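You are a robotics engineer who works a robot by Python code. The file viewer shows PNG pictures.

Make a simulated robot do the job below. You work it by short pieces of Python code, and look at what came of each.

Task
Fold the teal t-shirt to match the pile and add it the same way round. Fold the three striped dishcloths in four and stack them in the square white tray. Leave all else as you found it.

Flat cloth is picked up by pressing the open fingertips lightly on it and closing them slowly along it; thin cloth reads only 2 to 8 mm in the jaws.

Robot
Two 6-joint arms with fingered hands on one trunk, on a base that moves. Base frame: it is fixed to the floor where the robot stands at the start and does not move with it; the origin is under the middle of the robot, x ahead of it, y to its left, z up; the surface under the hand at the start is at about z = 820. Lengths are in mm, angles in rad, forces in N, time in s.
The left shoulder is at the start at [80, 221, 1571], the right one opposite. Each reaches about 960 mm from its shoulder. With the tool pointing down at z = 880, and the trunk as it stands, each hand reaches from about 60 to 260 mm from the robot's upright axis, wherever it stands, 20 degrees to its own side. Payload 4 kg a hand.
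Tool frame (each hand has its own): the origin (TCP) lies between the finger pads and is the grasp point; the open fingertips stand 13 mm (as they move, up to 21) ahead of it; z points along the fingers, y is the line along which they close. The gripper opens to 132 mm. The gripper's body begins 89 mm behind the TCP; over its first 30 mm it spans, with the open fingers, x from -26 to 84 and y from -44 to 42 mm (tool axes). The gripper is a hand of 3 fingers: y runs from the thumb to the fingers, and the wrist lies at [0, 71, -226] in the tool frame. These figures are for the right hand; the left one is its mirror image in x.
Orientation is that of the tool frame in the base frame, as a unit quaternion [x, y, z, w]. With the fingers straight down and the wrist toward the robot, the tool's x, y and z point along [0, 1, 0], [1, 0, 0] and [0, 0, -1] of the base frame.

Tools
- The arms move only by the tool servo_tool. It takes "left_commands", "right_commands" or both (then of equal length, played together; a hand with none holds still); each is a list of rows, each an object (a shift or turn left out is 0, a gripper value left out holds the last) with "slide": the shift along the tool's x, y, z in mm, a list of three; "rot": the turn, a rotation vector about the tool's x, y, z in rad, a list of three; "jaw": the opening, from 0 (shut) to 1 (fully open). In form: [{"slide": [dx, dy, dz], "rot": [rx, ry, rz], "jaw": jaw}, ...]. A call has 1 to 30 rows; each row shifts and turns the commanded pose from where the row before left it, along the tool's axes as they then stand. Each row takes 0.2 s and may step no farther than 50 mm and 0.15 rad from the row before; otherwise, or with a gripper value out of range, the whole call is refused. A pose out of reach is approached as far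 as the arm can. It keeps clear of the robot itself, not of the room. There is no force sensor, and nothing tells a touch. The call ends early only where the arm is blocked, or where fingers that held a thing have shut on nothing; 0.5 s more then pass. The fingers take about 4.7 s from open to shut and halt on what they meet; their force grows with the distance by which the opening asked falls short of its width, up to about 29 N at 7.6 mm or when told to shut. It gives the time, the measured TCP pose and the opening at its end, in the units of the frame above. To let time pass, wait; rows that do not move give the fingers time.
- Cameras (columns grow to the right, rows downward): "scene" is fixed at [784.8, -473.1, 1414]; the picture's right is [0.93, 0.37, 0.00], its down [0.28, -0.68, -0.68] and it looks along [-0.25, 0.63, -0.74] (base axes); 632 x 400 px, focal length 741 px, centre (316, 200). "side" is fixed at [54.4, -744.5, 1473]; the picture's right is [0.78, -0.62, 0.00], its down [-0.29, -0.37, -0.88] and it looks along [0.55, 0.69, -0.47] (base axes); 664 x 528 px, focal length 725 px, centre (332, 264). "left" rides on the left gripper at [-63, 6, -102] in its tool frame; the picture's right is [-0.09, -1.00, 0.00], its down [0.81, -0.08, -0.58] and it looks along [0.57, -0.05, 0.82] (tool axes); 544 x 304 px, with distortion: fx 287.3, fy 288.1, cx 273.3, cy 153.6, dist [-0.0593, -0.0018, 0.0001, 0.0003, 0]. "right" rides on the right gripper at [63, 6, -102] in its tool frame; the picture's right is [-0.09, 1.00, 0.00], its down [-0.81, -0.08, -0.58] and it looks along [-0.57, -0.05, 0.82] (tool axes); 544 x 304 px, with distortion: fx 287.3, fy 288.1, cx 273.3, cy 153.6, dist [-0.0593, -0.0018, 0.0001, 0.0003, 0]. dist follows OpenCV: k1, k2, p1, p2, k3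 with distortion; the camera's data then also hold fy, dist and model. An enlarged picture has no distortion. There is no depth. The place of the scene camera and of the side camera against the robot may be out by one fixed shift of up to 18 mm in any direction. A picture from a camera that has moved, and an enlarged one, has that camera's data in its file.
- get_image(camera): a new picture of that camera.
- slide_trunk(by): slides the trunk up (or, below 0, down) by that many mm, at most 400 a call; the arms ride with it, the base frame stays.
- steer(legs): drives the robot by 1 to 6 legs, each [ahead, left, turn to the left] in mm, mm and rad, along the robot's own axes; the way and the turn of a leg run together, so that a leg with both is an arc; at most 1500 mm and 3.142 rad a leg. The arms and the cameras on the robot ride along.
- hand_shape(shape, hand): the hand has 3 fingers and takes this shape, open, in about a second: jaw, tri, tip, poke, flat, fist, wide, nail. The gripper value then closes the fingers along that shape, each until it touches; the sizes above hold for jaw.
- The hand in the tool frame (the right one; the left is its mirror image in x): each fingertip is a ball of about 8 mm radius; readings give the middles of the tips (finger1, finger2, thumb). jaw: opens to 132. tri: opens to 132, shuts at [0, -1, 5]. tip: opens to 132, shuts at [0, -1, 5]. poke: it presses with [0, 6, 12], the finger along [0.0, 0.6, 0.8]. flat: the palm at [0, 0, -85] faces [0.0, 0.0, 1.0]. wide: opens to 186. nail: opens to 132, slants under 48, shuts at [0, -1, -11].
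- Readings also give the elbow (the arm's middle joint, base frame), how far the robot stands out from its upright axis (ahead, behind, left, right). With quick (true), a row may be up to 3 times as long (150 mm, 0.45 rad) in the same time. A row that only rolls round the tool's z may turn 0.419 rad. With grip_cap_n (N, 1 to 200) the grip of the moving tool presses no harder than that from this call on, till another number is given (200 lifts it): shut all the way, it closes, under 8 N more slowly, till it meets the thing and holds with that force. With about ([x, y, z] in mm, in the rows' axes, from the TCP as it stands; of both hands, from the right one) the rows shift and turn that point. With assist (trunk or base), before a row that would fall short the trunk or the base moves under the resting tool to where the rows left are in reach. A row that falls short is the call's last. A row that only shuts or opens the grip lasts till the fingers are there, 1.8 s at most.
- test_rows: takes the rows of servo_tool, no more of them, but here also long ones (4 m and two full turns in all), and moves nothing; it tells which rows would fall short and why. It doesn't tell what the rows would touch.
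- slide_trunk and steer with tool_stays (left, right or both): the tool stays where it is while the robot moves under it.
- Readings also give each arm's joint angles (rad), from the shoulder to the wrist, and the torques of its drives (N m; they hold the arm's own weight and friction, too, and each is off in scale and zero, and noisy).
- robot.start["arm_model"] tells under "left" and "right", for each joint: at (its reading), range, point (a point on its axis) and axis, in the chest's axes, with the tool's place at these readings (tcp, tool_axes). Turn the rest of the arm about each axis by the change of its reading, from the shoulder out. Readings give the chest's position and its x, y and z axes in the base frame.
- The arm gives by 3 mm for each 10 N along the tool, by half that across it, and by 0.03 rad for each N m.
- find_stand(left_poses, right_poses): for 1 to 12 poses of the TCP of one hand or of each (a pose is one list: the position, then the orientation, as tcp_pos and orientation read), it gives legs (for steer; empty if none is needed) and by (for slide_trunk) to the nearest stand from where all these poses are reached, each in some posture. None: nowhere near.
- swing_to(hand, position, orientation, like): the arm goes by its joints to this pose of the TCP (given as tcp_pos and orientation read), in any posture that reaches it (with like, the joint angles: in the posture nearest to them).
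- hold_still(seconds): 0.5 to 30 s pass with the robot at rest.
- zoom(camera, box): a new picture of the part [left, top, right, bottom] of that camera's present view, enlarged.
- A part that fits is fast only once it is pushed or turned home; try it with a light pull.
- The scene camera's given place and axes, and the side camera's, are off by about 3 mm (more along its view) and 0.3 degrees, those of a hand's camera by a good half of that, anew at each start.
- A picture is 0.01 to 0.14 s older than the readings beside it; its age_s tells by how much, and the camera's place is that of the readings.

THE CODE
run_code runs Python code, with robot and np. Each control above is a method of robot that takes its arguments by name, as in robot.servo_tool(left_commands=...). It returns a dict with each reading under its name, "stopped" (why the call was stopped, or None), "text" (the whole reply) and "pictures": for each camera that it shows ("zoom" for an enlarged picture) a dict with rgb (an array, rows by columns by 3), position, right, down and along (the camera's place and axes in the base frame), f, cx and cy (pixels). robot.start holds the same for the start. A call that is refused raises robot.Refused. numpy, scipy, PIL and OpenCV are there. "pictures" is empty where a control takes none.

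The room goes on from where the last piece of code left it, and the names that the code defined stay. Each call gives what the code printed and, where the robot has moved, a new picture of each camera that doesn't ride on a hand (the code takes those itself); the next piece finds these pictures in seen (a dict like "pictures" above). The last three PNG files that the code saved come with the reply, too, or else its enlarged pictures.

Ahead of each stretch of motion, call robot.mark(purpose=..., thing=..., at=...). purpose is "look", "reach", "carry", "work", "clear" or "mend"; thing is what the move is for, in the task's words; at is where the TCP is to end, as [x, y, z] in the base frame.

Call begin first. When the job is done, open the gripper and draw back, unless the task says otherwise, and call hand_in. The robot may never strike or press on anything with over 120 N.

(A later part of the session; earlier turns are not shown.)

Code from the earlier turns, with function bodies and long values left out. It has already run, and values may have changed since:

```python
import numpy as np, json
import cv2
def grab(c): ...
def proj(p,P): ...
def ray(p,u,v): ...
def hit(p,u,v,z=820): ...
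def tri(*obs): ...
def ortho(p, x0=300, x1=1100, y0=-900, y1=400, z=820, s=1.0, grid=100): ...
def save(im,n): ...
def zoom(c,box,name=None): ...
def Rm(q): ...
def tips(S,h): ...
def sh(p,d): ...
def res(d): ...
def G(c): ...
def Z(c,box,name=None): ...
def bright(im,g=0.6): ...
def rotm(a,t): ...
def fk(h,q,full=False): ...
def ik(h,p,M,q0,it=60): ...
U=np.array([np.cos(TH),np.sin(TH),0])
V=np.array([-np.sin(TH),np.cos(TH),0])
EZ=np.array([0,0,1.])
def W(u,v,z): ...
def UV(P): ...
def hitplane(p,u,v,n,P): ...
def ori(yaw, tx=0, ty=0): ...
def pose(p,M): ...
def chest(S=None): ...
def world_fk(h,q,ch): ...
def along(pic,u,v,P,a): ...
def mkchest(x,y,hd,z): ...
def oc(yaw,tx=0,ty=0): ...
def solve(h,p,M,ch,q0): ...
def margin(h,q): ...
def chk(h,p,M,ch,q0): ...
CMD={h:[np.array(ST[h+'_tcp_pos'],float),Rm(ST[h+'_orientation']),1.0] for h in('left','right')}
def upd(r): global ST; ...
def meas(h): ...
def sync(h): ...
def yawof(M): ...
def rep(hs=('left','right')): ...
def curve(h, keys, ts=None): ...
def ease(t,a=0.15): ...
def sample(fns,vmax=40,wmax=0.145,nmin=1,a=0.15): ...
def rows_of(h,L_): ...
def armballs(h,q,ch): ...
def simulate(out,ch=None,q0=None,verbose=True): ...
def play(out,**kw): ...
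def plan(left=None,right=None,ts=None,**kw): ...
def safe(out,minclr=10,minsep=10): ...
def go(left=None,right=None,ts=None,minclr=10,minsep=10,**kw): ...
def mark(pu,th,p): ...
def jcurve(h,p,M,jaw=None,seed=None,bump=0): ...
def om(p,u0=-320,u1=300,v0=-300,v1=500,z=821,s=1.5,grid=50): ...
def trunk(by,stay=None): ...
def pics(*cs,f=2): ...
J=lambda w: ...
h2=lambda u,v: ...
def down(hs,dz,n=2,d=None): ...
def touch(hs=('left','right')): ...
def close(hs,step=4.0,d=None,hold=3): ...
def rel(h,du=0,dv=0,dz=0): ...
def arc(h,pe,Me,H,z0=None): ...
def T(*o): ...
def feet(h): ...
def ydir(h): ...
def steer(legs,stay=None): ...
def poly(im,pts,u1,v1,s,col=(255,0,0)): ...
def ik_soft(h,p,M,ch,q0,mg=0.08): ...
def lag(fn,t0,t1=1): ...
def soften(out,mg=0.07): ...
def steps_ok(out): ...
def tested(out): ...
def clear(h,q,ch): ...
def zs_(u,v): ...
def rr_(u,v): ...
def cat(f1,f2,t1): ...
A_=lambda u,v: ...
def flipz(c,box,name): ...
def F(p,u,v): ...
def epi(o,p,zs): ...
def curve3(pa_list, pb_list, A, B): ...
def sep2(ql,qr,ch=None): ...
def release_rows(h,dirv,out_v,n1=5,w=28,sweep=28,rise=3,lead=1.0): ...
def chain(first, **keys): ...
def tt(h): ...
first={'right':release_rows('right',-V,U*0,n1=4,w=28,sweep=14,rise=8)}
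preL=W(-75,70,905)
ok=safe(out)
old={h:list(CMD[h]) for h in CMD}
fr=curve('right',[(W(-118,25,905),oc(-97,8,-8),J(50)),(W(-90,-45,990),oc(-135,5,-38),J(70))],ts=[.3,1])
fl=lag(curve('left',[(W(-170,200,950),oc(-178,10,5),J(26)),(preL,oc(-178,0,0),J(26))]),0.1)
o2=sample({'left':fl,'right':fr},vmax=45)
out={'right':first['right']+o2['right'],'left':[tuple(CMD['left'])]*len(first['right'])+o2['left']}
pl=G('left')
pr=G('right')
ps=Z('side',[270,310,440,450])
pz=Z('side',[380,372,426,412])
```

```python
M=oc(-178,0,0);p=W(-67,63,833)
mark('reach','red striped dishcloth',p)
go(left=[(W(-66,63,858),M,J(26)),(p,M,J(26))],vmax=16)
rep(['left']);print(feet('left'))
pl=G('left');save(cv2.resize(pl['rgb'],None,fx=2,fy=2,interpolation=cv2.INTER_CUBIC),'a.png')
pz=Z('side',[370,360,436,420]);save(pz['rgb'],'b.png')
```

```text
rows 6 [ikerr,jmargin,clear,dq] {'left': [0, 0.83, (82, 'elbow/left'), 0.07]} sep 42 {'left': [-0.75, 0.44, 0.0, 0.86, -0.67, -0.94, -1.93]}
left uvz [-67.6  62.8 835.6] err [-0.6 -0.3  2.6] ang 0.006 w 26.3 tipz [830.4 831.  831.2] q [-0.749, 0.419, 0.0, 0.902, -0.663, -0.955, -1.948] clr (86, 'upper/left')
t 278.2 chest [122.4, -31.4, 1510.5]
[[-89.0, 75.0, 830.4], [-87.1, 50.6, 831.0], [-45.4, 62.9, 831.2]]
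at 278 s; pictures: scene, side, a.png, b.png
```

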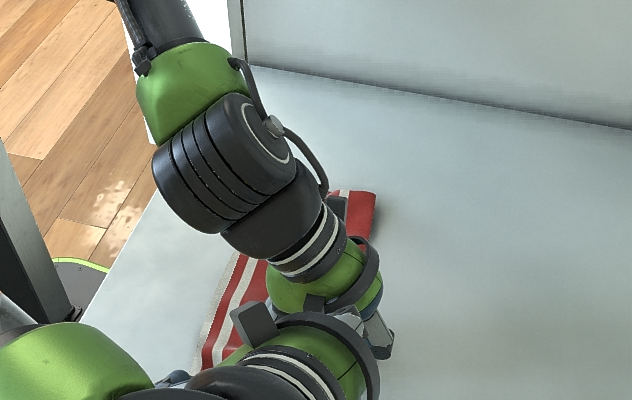

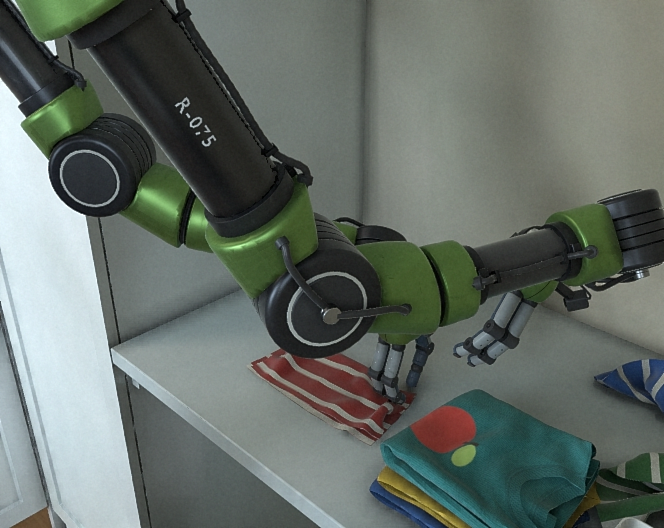

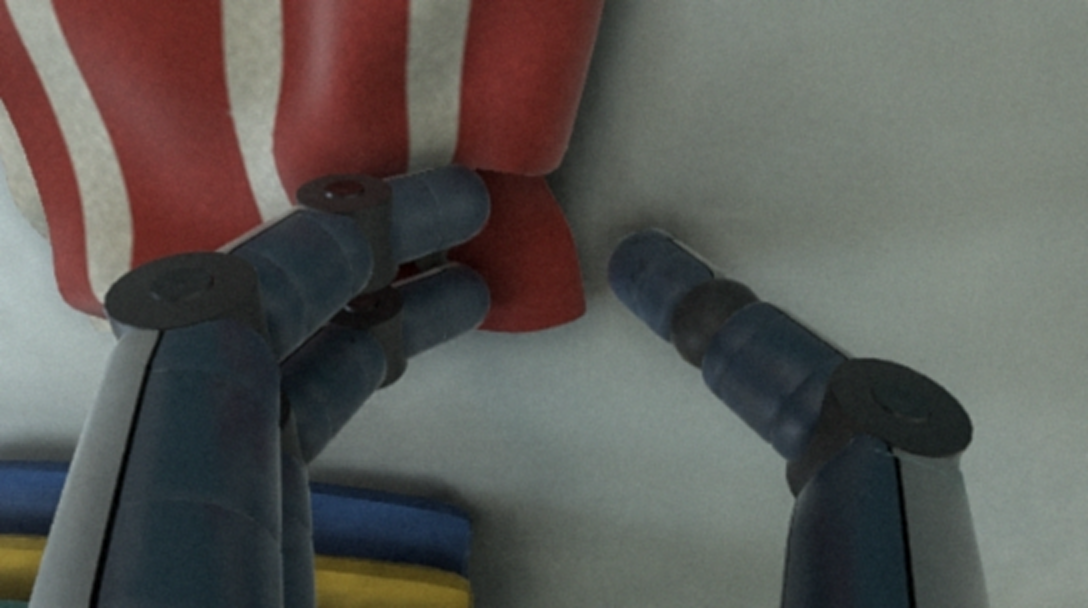

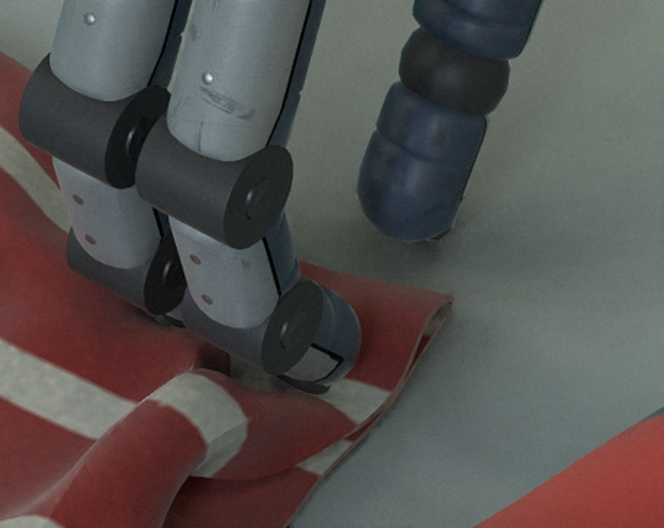

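```python
M=oc(-178,-6,0);p0=CMD['left'][0]
rows=[(p0-U*1-EZ*1.5,M,J(26))]
for w,du,dz in[(22,-4,-1.7),(18,-7,-2),(15,-10,-2.3),(12,-13,-2.6),(0,-17,-3),(0,-19,-3),(0,-19,-3),(0,-19,-3)]:
    rows.append((p0+U*du+EZ*dz,M,J(w)))
play({'left':rows})
rep(['left']);print(tt('left'))
pl=G('left');save(cv2.resize(pl['rgb'],None,fx=2,fy=2,interpolation=cv2.INTER_CUBIC),'a.png')
pz=Z('side',[360,360,426,420]);save(pz['rgb'],'b.png')
```

```text
left uvz [-85.4  62.  832.9] err [ 0.7 -0.9  2.9] ang 0.008 w 7.6 tipz [832.  831.3 834.3] q [-0.744, 0.426, 0.0, 0.902, -0.552, -1.0, -2.011] clr (85, 'upper/left')
t 280.3 chest [123.0, -31.5, 1510.5]
[[-12.5, 3.9, 1.3], [11.7, 5.3, 2.2], [0.3, -1.6, -1.6]]
at 280 s; pictures: scene, side, a.png, b.png
```

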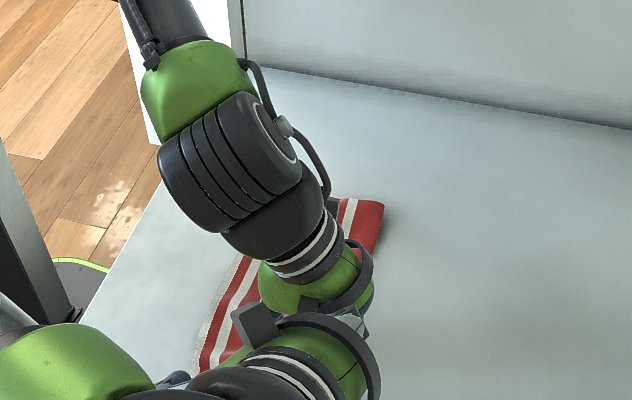

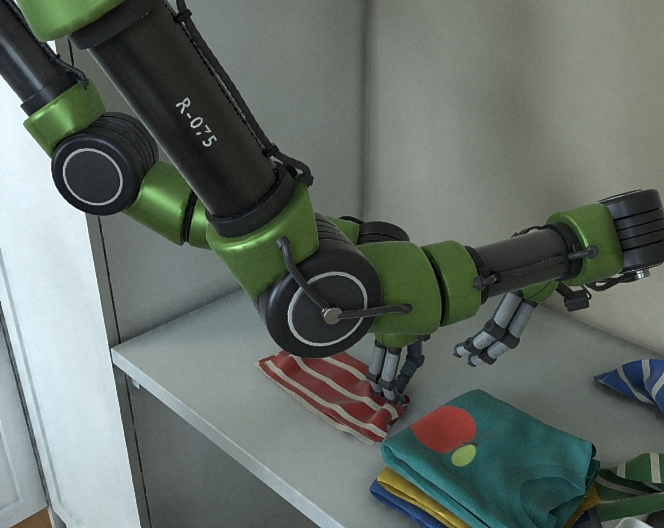

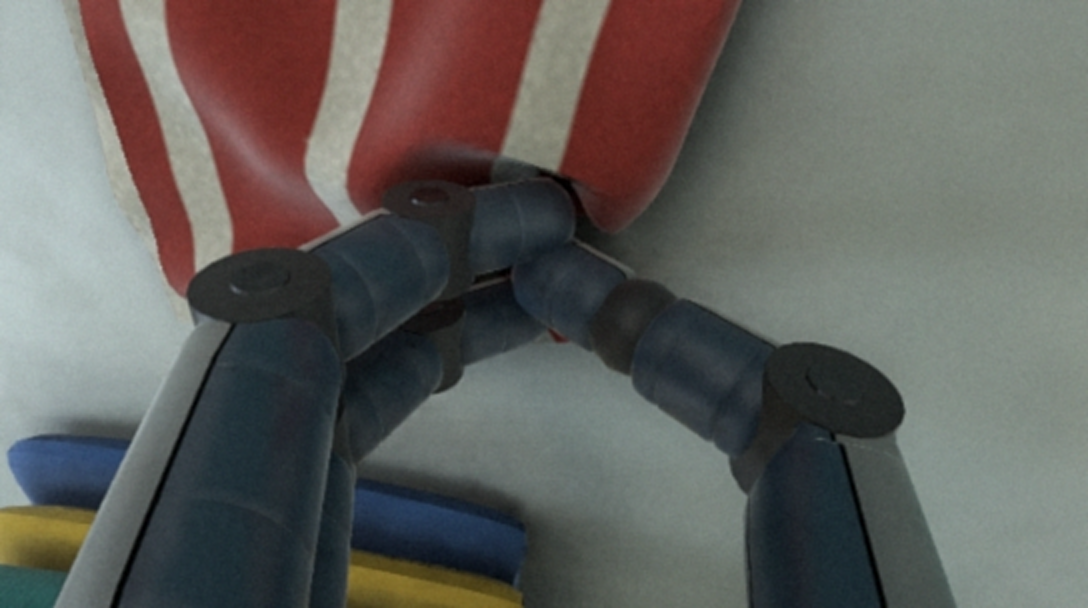

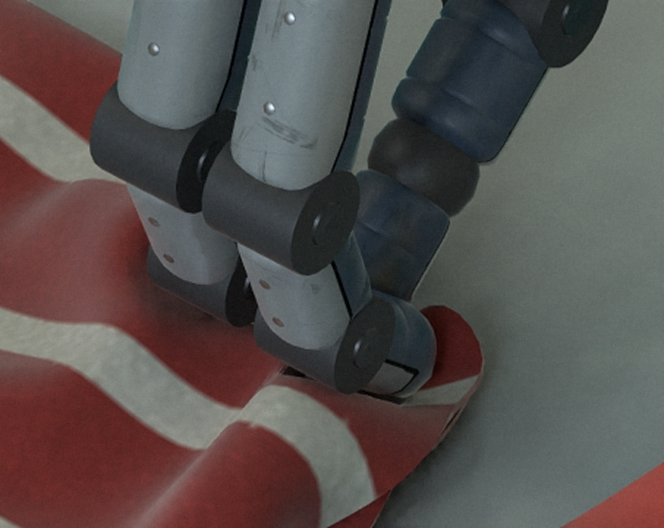

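```python
p=rel('left',0,6,40)
mark('work','red striped dishcloth',p)
go(left=[(p,oc(-178,0,0),0)],vmax=12)
rep(['left']);print(tt('left'))
pl=G('left');save(cv2.resize(pl['rgb'],None,fx=2,fy=2,interpolation=cv2.INTER_CUBIC),'a.png')
pz=Z('side',[335,340,445,440]);save(pz['rgb'],'b.png')
pr=G('right');save(cv2.resize(pr['rgb'],None,fx=2,fy=2,interpolation=cv2.INTER_CUBIC),'c.png')
```

```text
rows 4 [ikerr,jmargin,clear,dq] {'left': [0, 0.89, (83, 'elbow/left'), 0.08]} sep 44 {'left': [-0.77, 0.34, 0.0, 1.13, -0.62, -1.09, -2.03]}
STOPPED: stopped in row 4 (left hand): the held thing left the tool; the commanded pose is now the measured one
clock: 282.0
left_tcp_pos: [624.6, -142.3, 870.6]
left_orientation: [0.762, -0.648, -0.001, -0.002]
left_width: 0.0
left_shape: jaw
left_fingertips: [[-12.9, 2.1, 3.8], [12.1, 2.9, 4.8], [0.1, -4.3, 2.6]]
left_joint angles: [-0.775, 0.325, 0.0, 1.152, -0.623, -1.101, -2.026]
left_joint torques: [-1.09, 14.84, -0.98, 7.45, -0.53, 0.24, 0.01]
left_elbow: [311.0, 82.0, 1167.0]
right_tcp_pos: [634.9, -256.0, 990.7]
right_orientation: [0.898, -0.294, -0.295, -0.145]
right_width: 69.3
right_shape: jaw
right_fingertips: [[12.4, 42.8, 5.6], [-11.5, 42.6, 5.1], [-0.2, -44.4, 4.5]]
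right_joint angles: [
left uvz [-86.6  69.3 870.6] err [0. 0. 0.] ang 0.0 w 0.0 tipz [866.8 865.7 868. ] q [-0.775, 0.325, 0.0, 1.152, -0.623, -1.101, -2.026] clr (82, 'elbow/left')
t 282.0 chest [123.4, -31.7, 1510.4]
[[-12.9, 2.1, 3.8], [12.1, 2.9, 4.8], [0.1, -4.3, 2.6]]
at 282 s; pictures: scene, side, a.png, b.png, c.png
```

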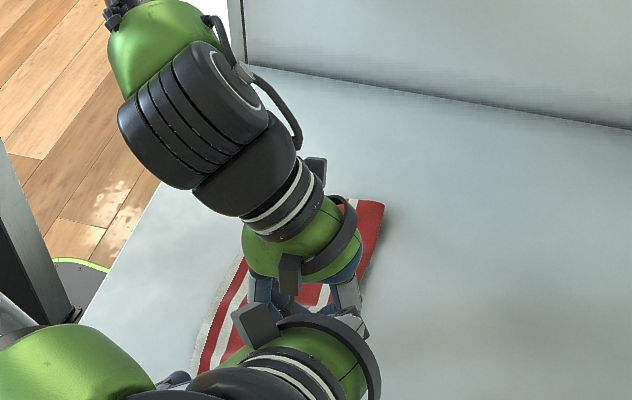

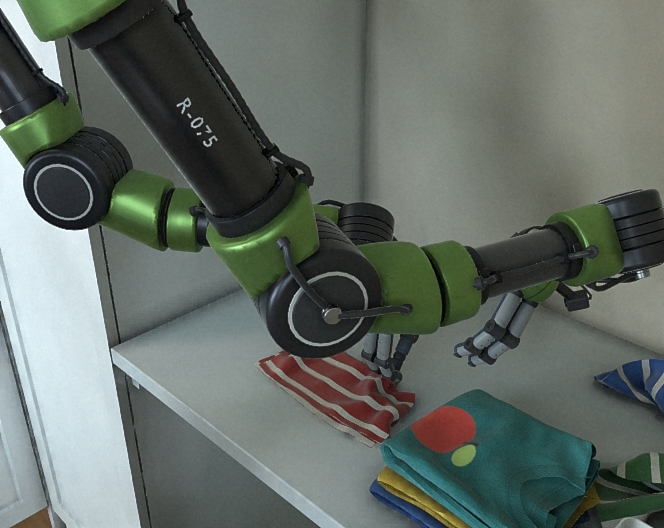

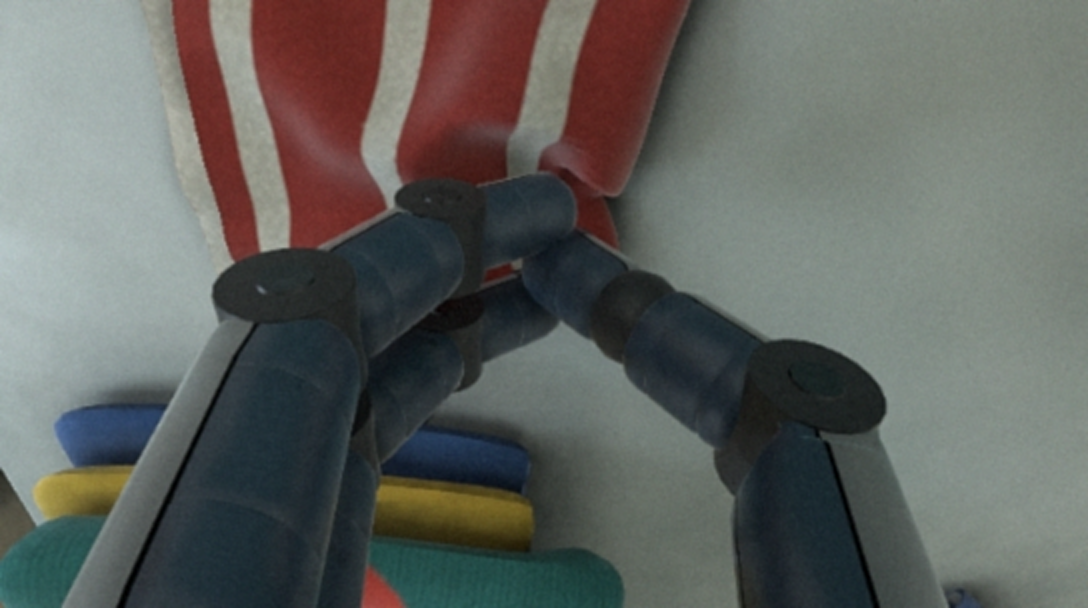

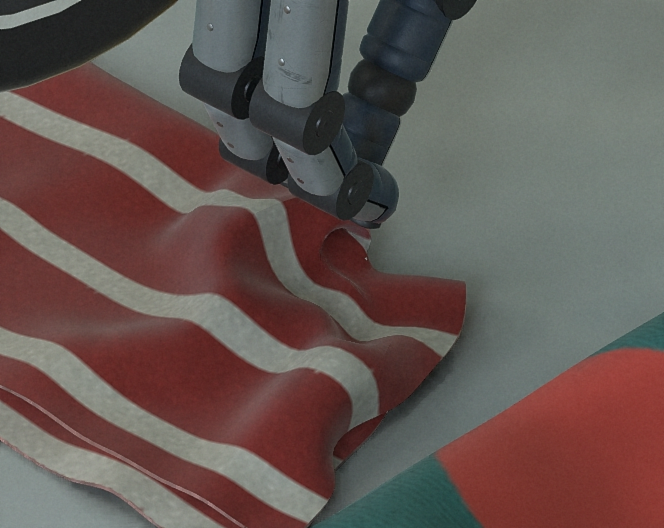

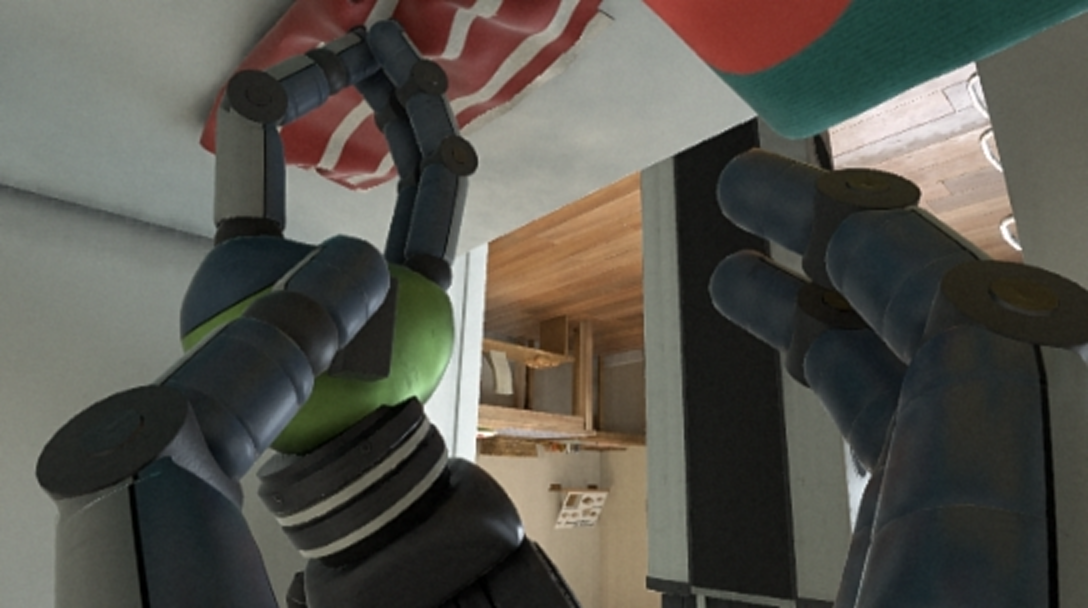

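```python
ps=Z('side',[340,405,410,460]);save(cv2.resize(ps['rgb'],None,fx=1.5,fy=1.5,interpolation=cv2.INTER_CUBIC),'a.png')
pr=Z('right',[250,0,330,45]);save(cv2.resize(pr['rgb'],None,fx=1.5,fy=1.5,interpolation=cv2.INTER_CUBIC),'b.png')
im=om(G('scene'),-220,0,-10,300,z=825,s=3,grid=20);save(im,'c.png')
```

```text
at 282 s; pictures: a.png, b.png, c.png
```

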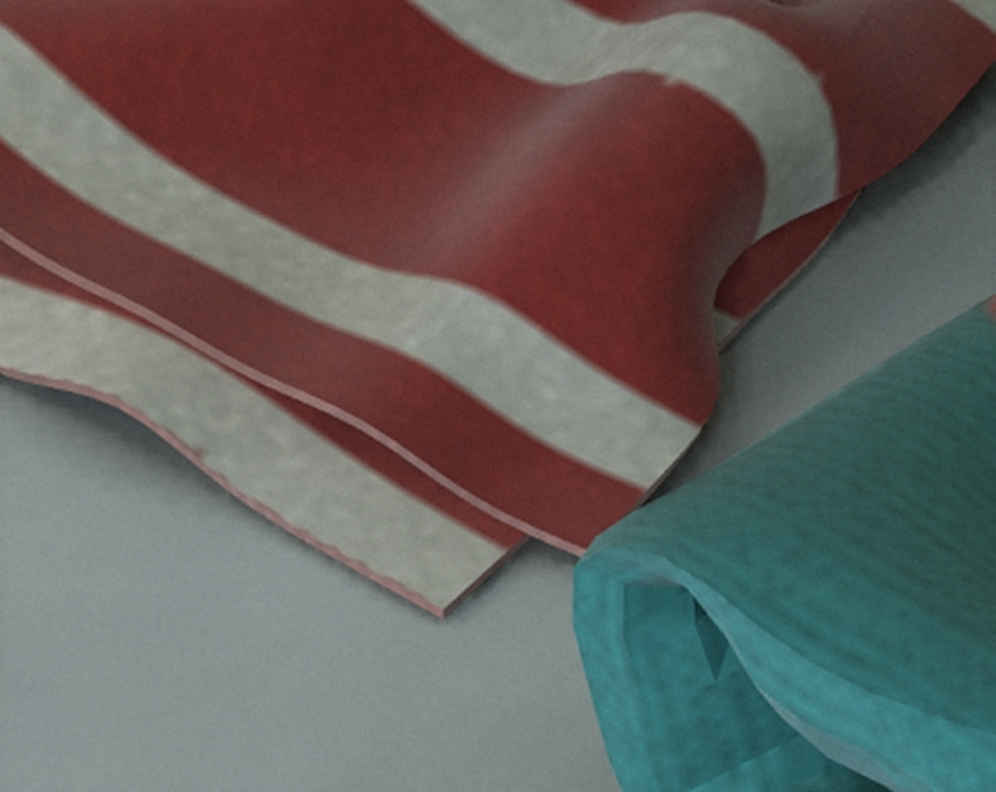

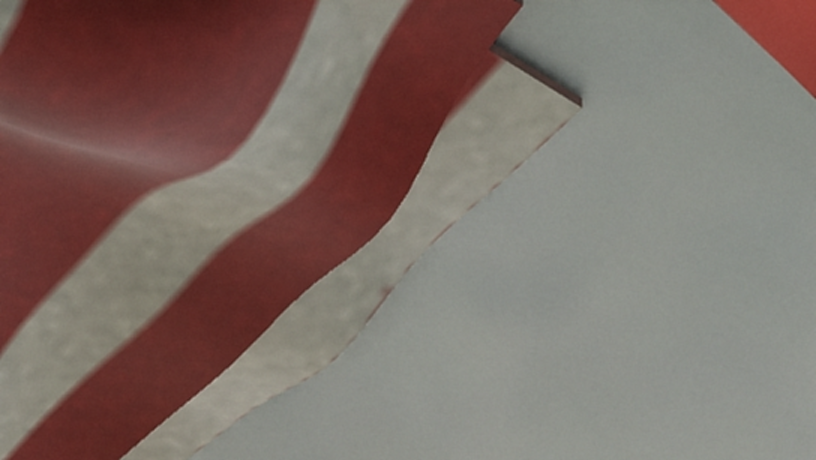

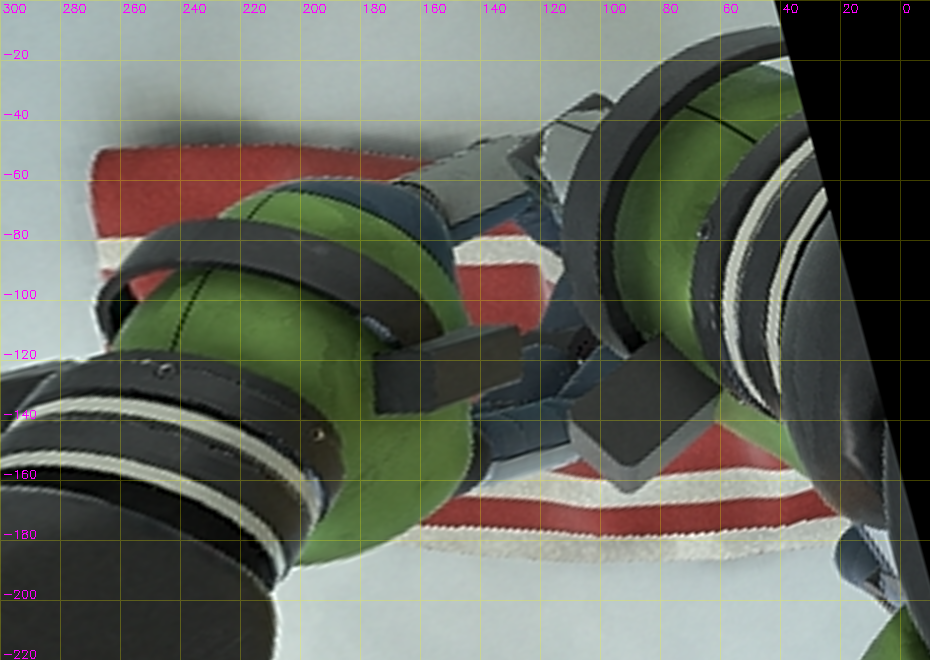

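```python
print(UV(hit(ps,443/1.5,612/1.5,822)),UV(hit(ps,590/1.5,560/1.5,825)))
pre=W(-158,38,872)
mark('mend','red striped dishcloth',pre)
out=plan(left=[(pre,oc(-135,4,0),J(46))],right=[(W(-70,-125,1000),oc(-138,5,-38),J(50))],vmax=25,nmin=8)
if safe(out): play(out)
rep()
pl=G('left');save(cv2.resize(pl['rgb'],None,fx=2,fy=2,interpolation=cv2.INTER_CUBIC),'a.png')
im=om(pl,-220,-40,-20,160,z=824,s=4,grid=10);save(im,'b.png')
```

```text
[-183.6   19.8  822. ] [-171.4   12.6  825. ]
rows 8 [ikerr,jmargin,clear,dq] {'left': [0, 0.38, (86, 'elbow/left'), 0.13], 'right': [0, 0.17, (145, 'wrist/camera'), 0.04]} sep 50 {'left': [-0.96, 0.48, 0.0, 0.89, -0.73, -1.63, -1.22], 'right': [0.43, 0.54, 0.0, 1.04, 0.97, -1.84, 2.22]}
left uvz [-158.3   38.4  871.9] err [-0.3  0.3 -0.1] ang 0.002 w 45.8 tipz [864.5 863.5 870.4] q [-0.97, 0.468, 0.0, 0.92, -0.73, -1.642, -1.22] clr (103, 'upper/left')
right uvz [ -70.3 -124.8 1000.5] err [-0.4  0.2  0.5] ang 0.003 w 50.6 tipz [ 986.4 1001.3 1000.7] q [0.435, 0.522, 0.0, 1.07, 0.972, -1.847, 2.232] clr (143, 'wrist/camera')
t 284.1 chest [123.4, -32.5, 1510.4]
at 284 s; pictures: scene, side, a.png, b.png
```

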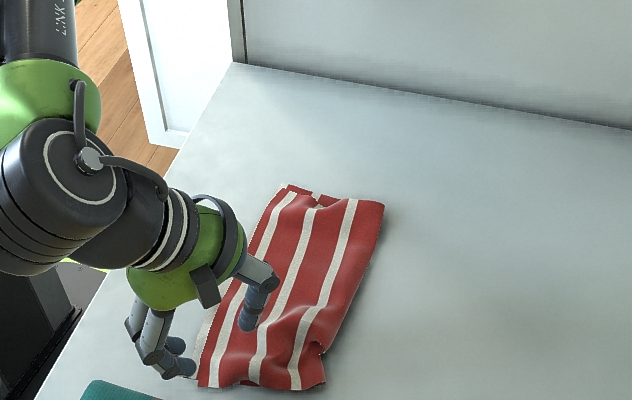

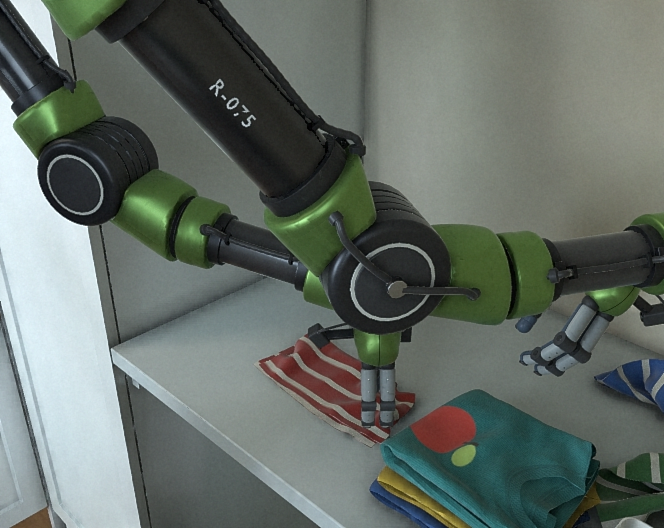

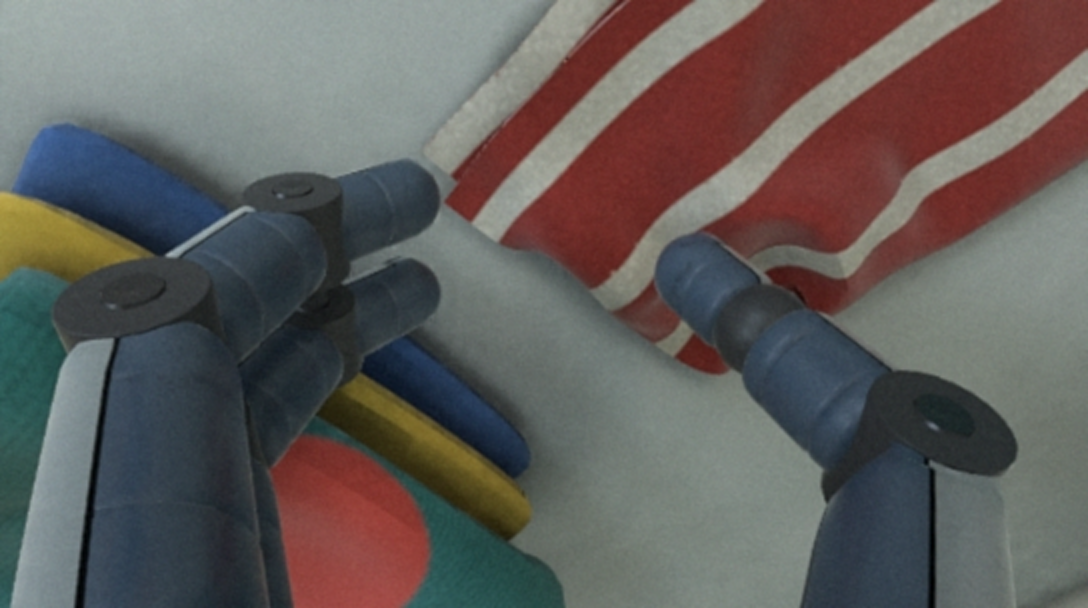

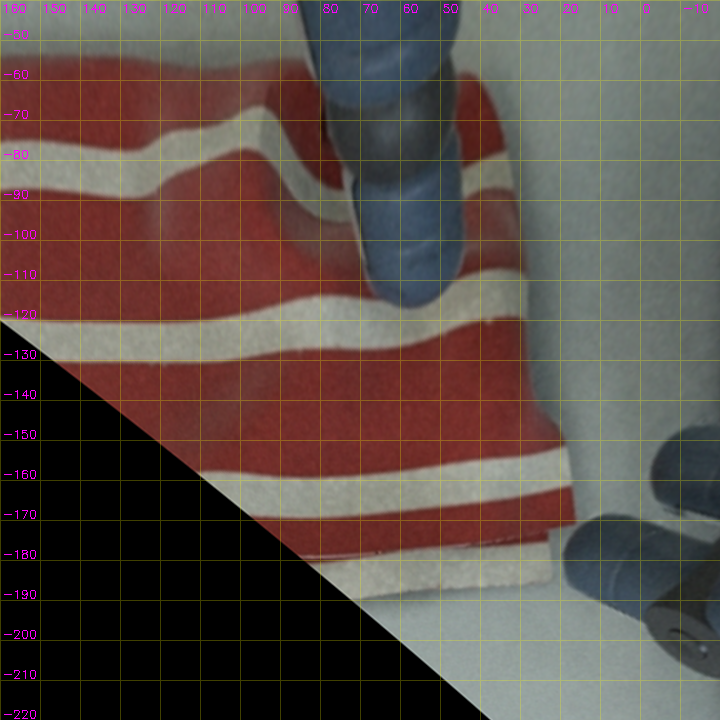

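```python
def scoop_rows(h,Tb,yaw,w0,zf=826,zt=830,step=4.0,hold=3,slide=0,tmax=14):
    # thumb ball stays at Tb (u,v); fingers travel in along the counter
    n=max(1,int(round((w0-12)/step)));rows=[]
    ws=[w0+(12-w0)*i/n for i in range(n+1)]+[0]*(hold+1)
    d=U*np.cos(np.radians(yaw))+V*np.sin(np.radians(yaw))
    for i,w in enumerate(ws):
        we=w if w>0 else max(2,12-5*(i-n))
        t=np.clip(np.degrees(np.arcsin(np.clip((zt-zf)/(we+17),-1,1))),-tmax,tmax);M=oc(yaw,t,0)
        zt_=4.5 if w>0 else 3
        p=W(Tb[0],Tb[1],0)+d*slide*(1-we/w0)-M@np.array([0,-(we/2+9),zt_])
        low=(M@np.array([0,(we/2+8) if zf<=zt else -(we/2+9),zt_]))[2]
        p[2]=min(zf,zt)-low
        rows.append((p,M,J(w)))
    return rows
rows=scoop_rows('left',(-145,59),-130,45)
print([ (UV(r[0]).tolist()) for r in rows[::3]])
mark('reach','red striped dishcloth',rows[0][0])
go(left=[(rows[0][0]+EZ*14,rows[0][1],rows[0][2]),rows[0]],vmax=14)
rep(['left']);print(feet('left'))
pl=G('left');save(cv2.resize(pl['rgb'],None,fx=2,fy=2,interpolation=cv2.INTER_CUBIC),'a.png')
```

```text
[[-165.4, 34.7, 832.5], [-161.5, 39.4, 832.4], [-157.5, 44.1, 832.4], [-153.2, 49.2, 830.9], [-151.7, 51.0, 830.8]]
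rows 4 [ikerr,jmargin,clear,dq] {'left': [0, 0.38, (89, 'cam/top'), 0.1]} sep 57 {'left': [-0.97, 0.59, 0.0, 0.58, -0.69, -1.53, -1.02]}
left uvz [-165.8   33.3  835.8] err [-0.2 -1.5  3.3] ang 0.006 w 44.9 tipz [829.  829.1 833.9] q [-0.976, 0.574, 0.0, 0.628, -0.684, -1.555, -1.033] clr (93, 'cam/top')
t 285.6 chest [121.9, -31.9, 1510.6]
[[-194.3, 18.2, 829.0], [-175.7, 3.1, 829.1], [-144.6, 58.0, 833.9]]
at 286 s; pictures: scene, side, a.png
```

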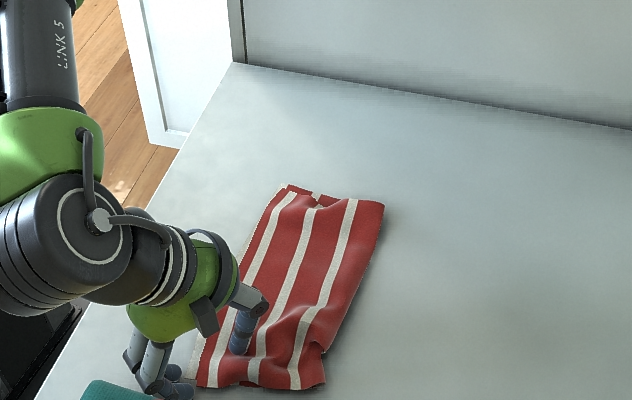

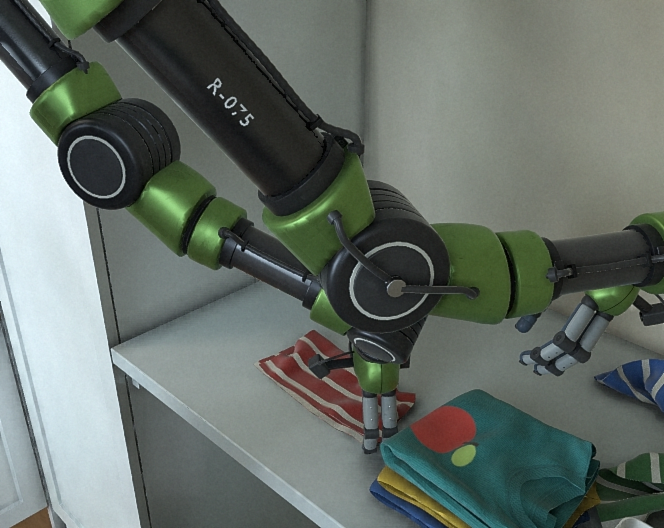

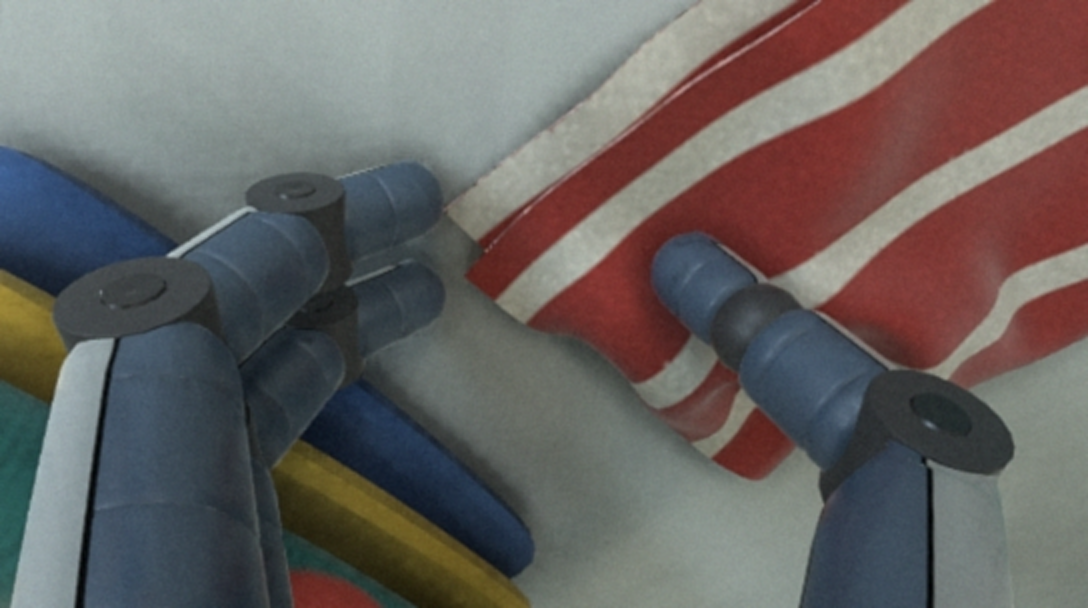

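```python
rows=scoop_rows('left',(-145,59),-130,45,zf=826.5,zt=829.5)
play({'left':rows[1:7]})
rep(['left']);print(feet('left'))
pl=G('left');save(cv2.resize(pl['rgb'],None,fx=2,fy=2,interpolation=cv2.INTER_CUBIC),'a.png')
pz=Z('scene',[150,310,290,400]);save(cv2.resize(pz['rgb'],None,fx=1.5,fy=1.5,interpolation=cv2.INTER_CUBIC),'b.png')
```

```text
left uvz [-157.4   43.3  835.2] err [ 0.2 -0.8  2.8] ang 0.003 w 19.9 tipz [828.4 829.3 832.1] q [-0.963, 0.559, 0.0, 0.649, -0.712, -1.56, -1.044] clr (93, 'cam/top')
t 287.5 chest [122.4, -32.0, 1510.5]
[[-176.7, 38.8, 828.4], [-159.6, 23.6, 829.3], [-143.6, 59.6, 832.1]]
at 287 s; pictures: scene, side, a.png, b.png
```

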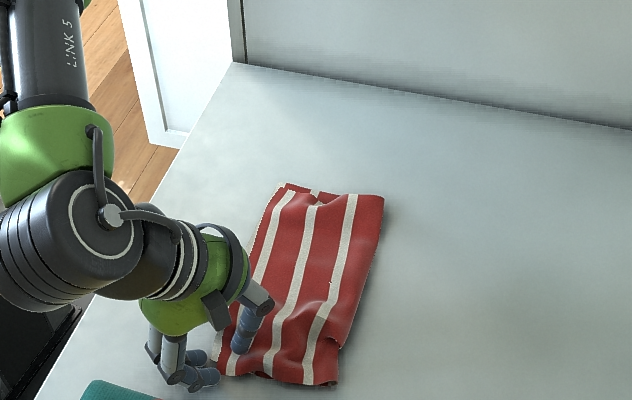

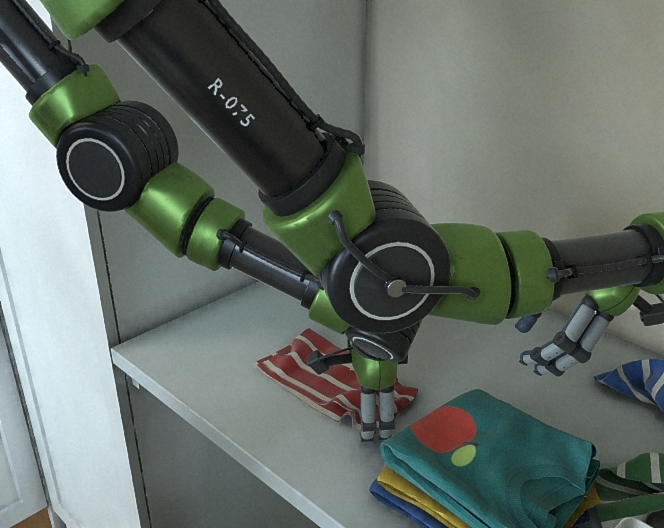

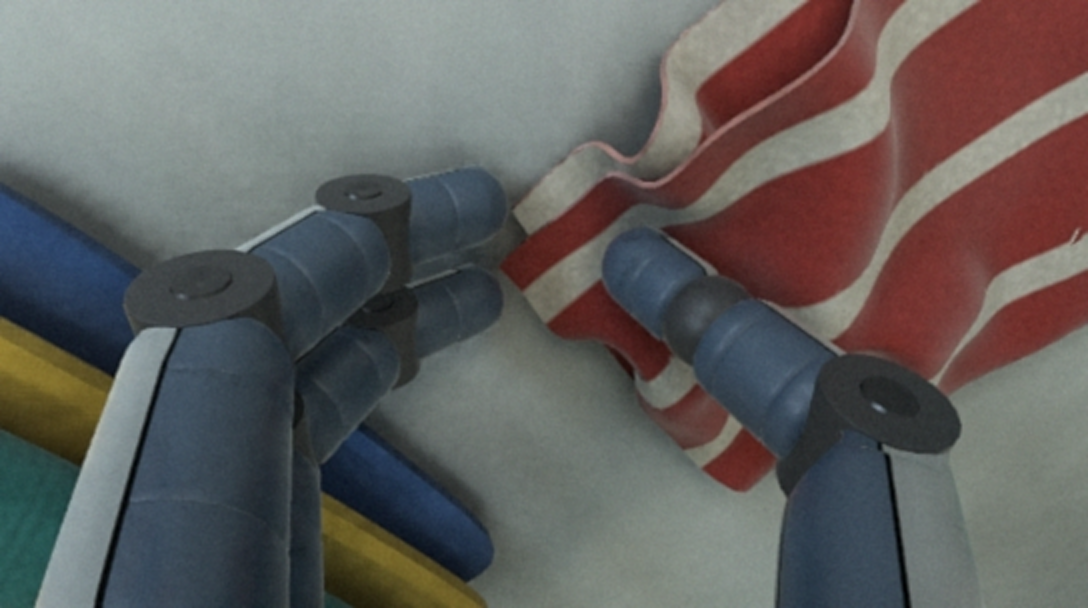

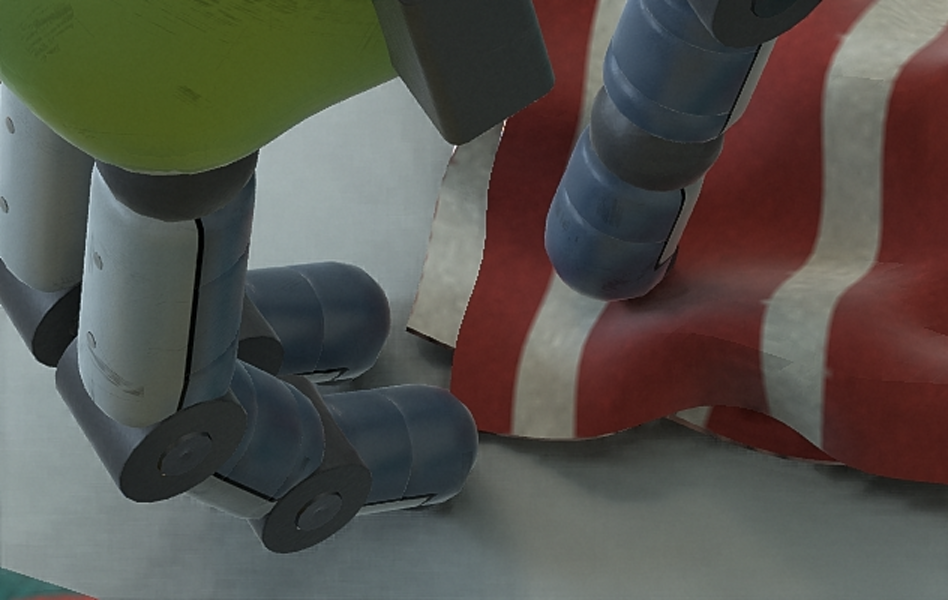

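```python
Tb=(-128,78.5)
rows=scoop_rows('left',Tb,-130,45,zf=826.5,zt=827)
p0,M0,_=CMD['left'];p1,M1,_=rows[0]
pre=[]
for i,(s,dz) in enumerate([(.15,4),(.35,7),(.55,8),(.75,8),(.92,7),(1,4),(1,0)]):
    pre.append((p0+(p1-p0)*s+EZ*dz,oc(-130,5*(1-s)+0.5,0),J(20+25*min(1,s+.08))))
mark('mend','red striped dishcloth',p1)
play({'left':pre})
rep(['left']);print(feet('left'))
pl=G('left');save(cv2.resize(pl['rgb'],None,fx=2,fy=2,interpolation=cv2.INTER_CUBIC),'a.png')
pz=Z('scene',[150,290,310,400]);save(cv2.resize(pz['rgb'],None,fx=1.5,fy=1.5,interpolation=cv2.INTER_CUBIC),'b.png')
```

```text
left uvz [-148.6   53.5  834.9] err [-0.2 -0.9  3.7] ang 0.005 w 45.0 tipz [829.6 830.1 831.5] q [-0.909, 0.494, 0.0, 0.777, -0.66, -1.543, -1.126] clr (93, 'cam/top')
t 289.4 chest [121.9, -32.0, 1510.6]
[[-176.9, 38.3, 829.6], [-159.1, 21.6, 830.1], [-127.5, 78.5, 831.5]]
at 289 s; pictures: scene, side, a.png, b.png
```

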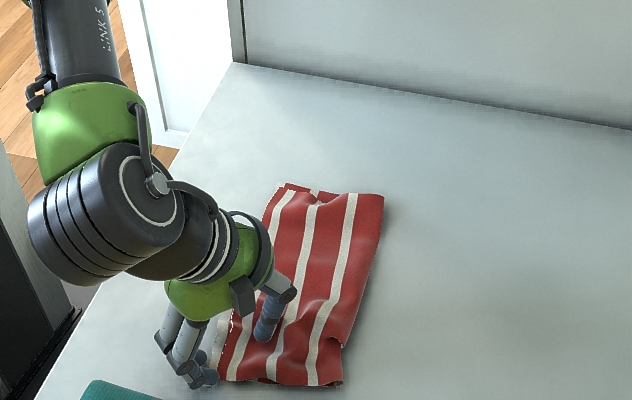

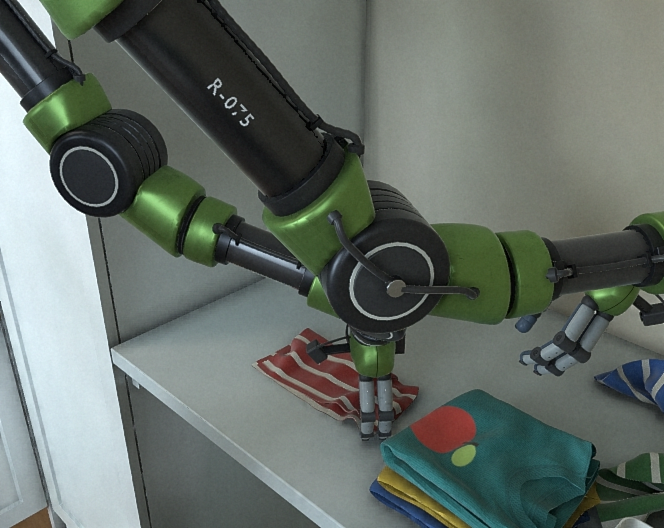

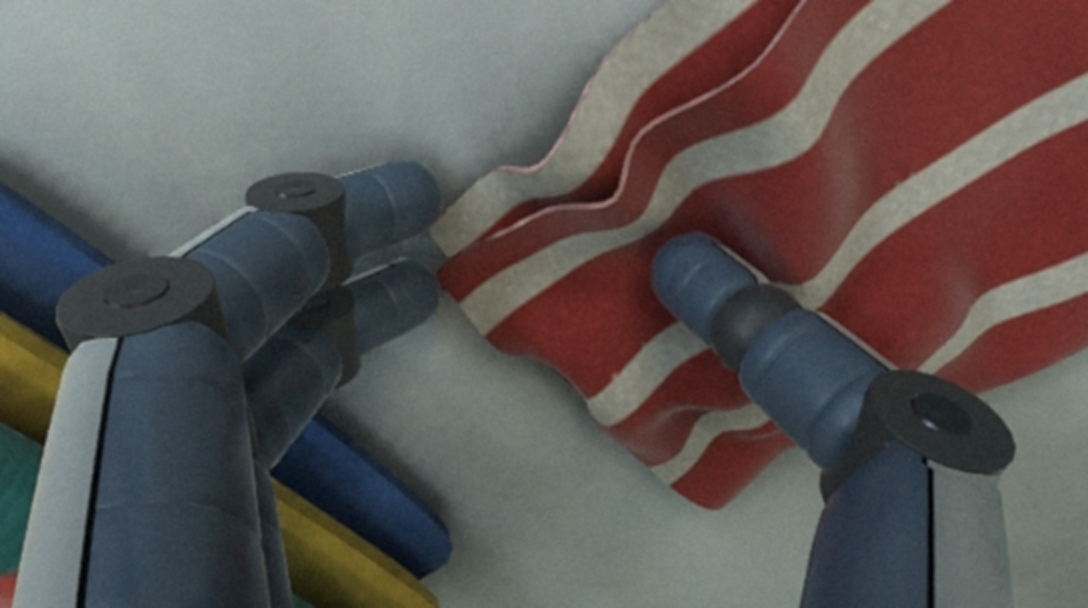

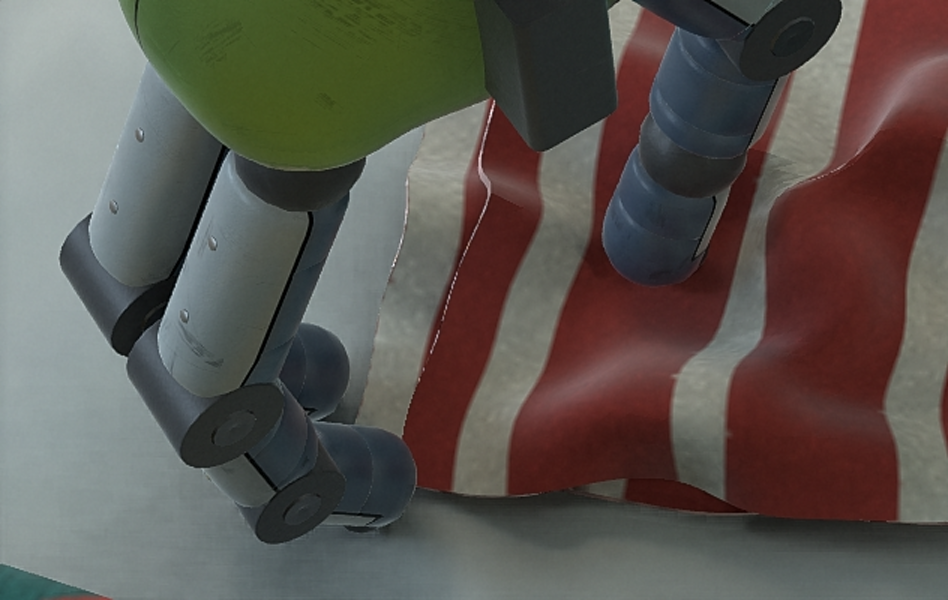

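```python
rows=scoop_rows('left',Tb,-130,45,zf=826.3,zt=827.6)
play({'left':rows[1:8]})
rep(['left']);print(feet('left'))
pl=G('left');save(cv2.resize(pl['rgb'],None,fx=2,fy=2,interpolation=cv2.INTER_CUBIC),'a.png')
pz=Z('scene',[170,290,330,400]);save(cv2.resize(pz['rgb'],None,fx=1.5,fy=1.5,interpolation=cv2.INTER_CUBIC),'b.png')
```

```text
left uvz [-138.9   64.3  833.7] err [ 0.3 -1.   2.3] ang 0.008 w 13.9 tipz [829.  829.9 831.7] q [-0.895, 0.487, 0.0, 0.778, -0.693, -1.539, -1.131] clr (92, 'cam/top')
t 291.3 chest [122.4, -32.2, 1510.5]
[[-155.6, 63.4, 829.0], [-137.8, 46.7, 829.9], [-131.8, 72.1, 831.7]]
at 291 s; pictures: scene, side, a.png, b.png
```

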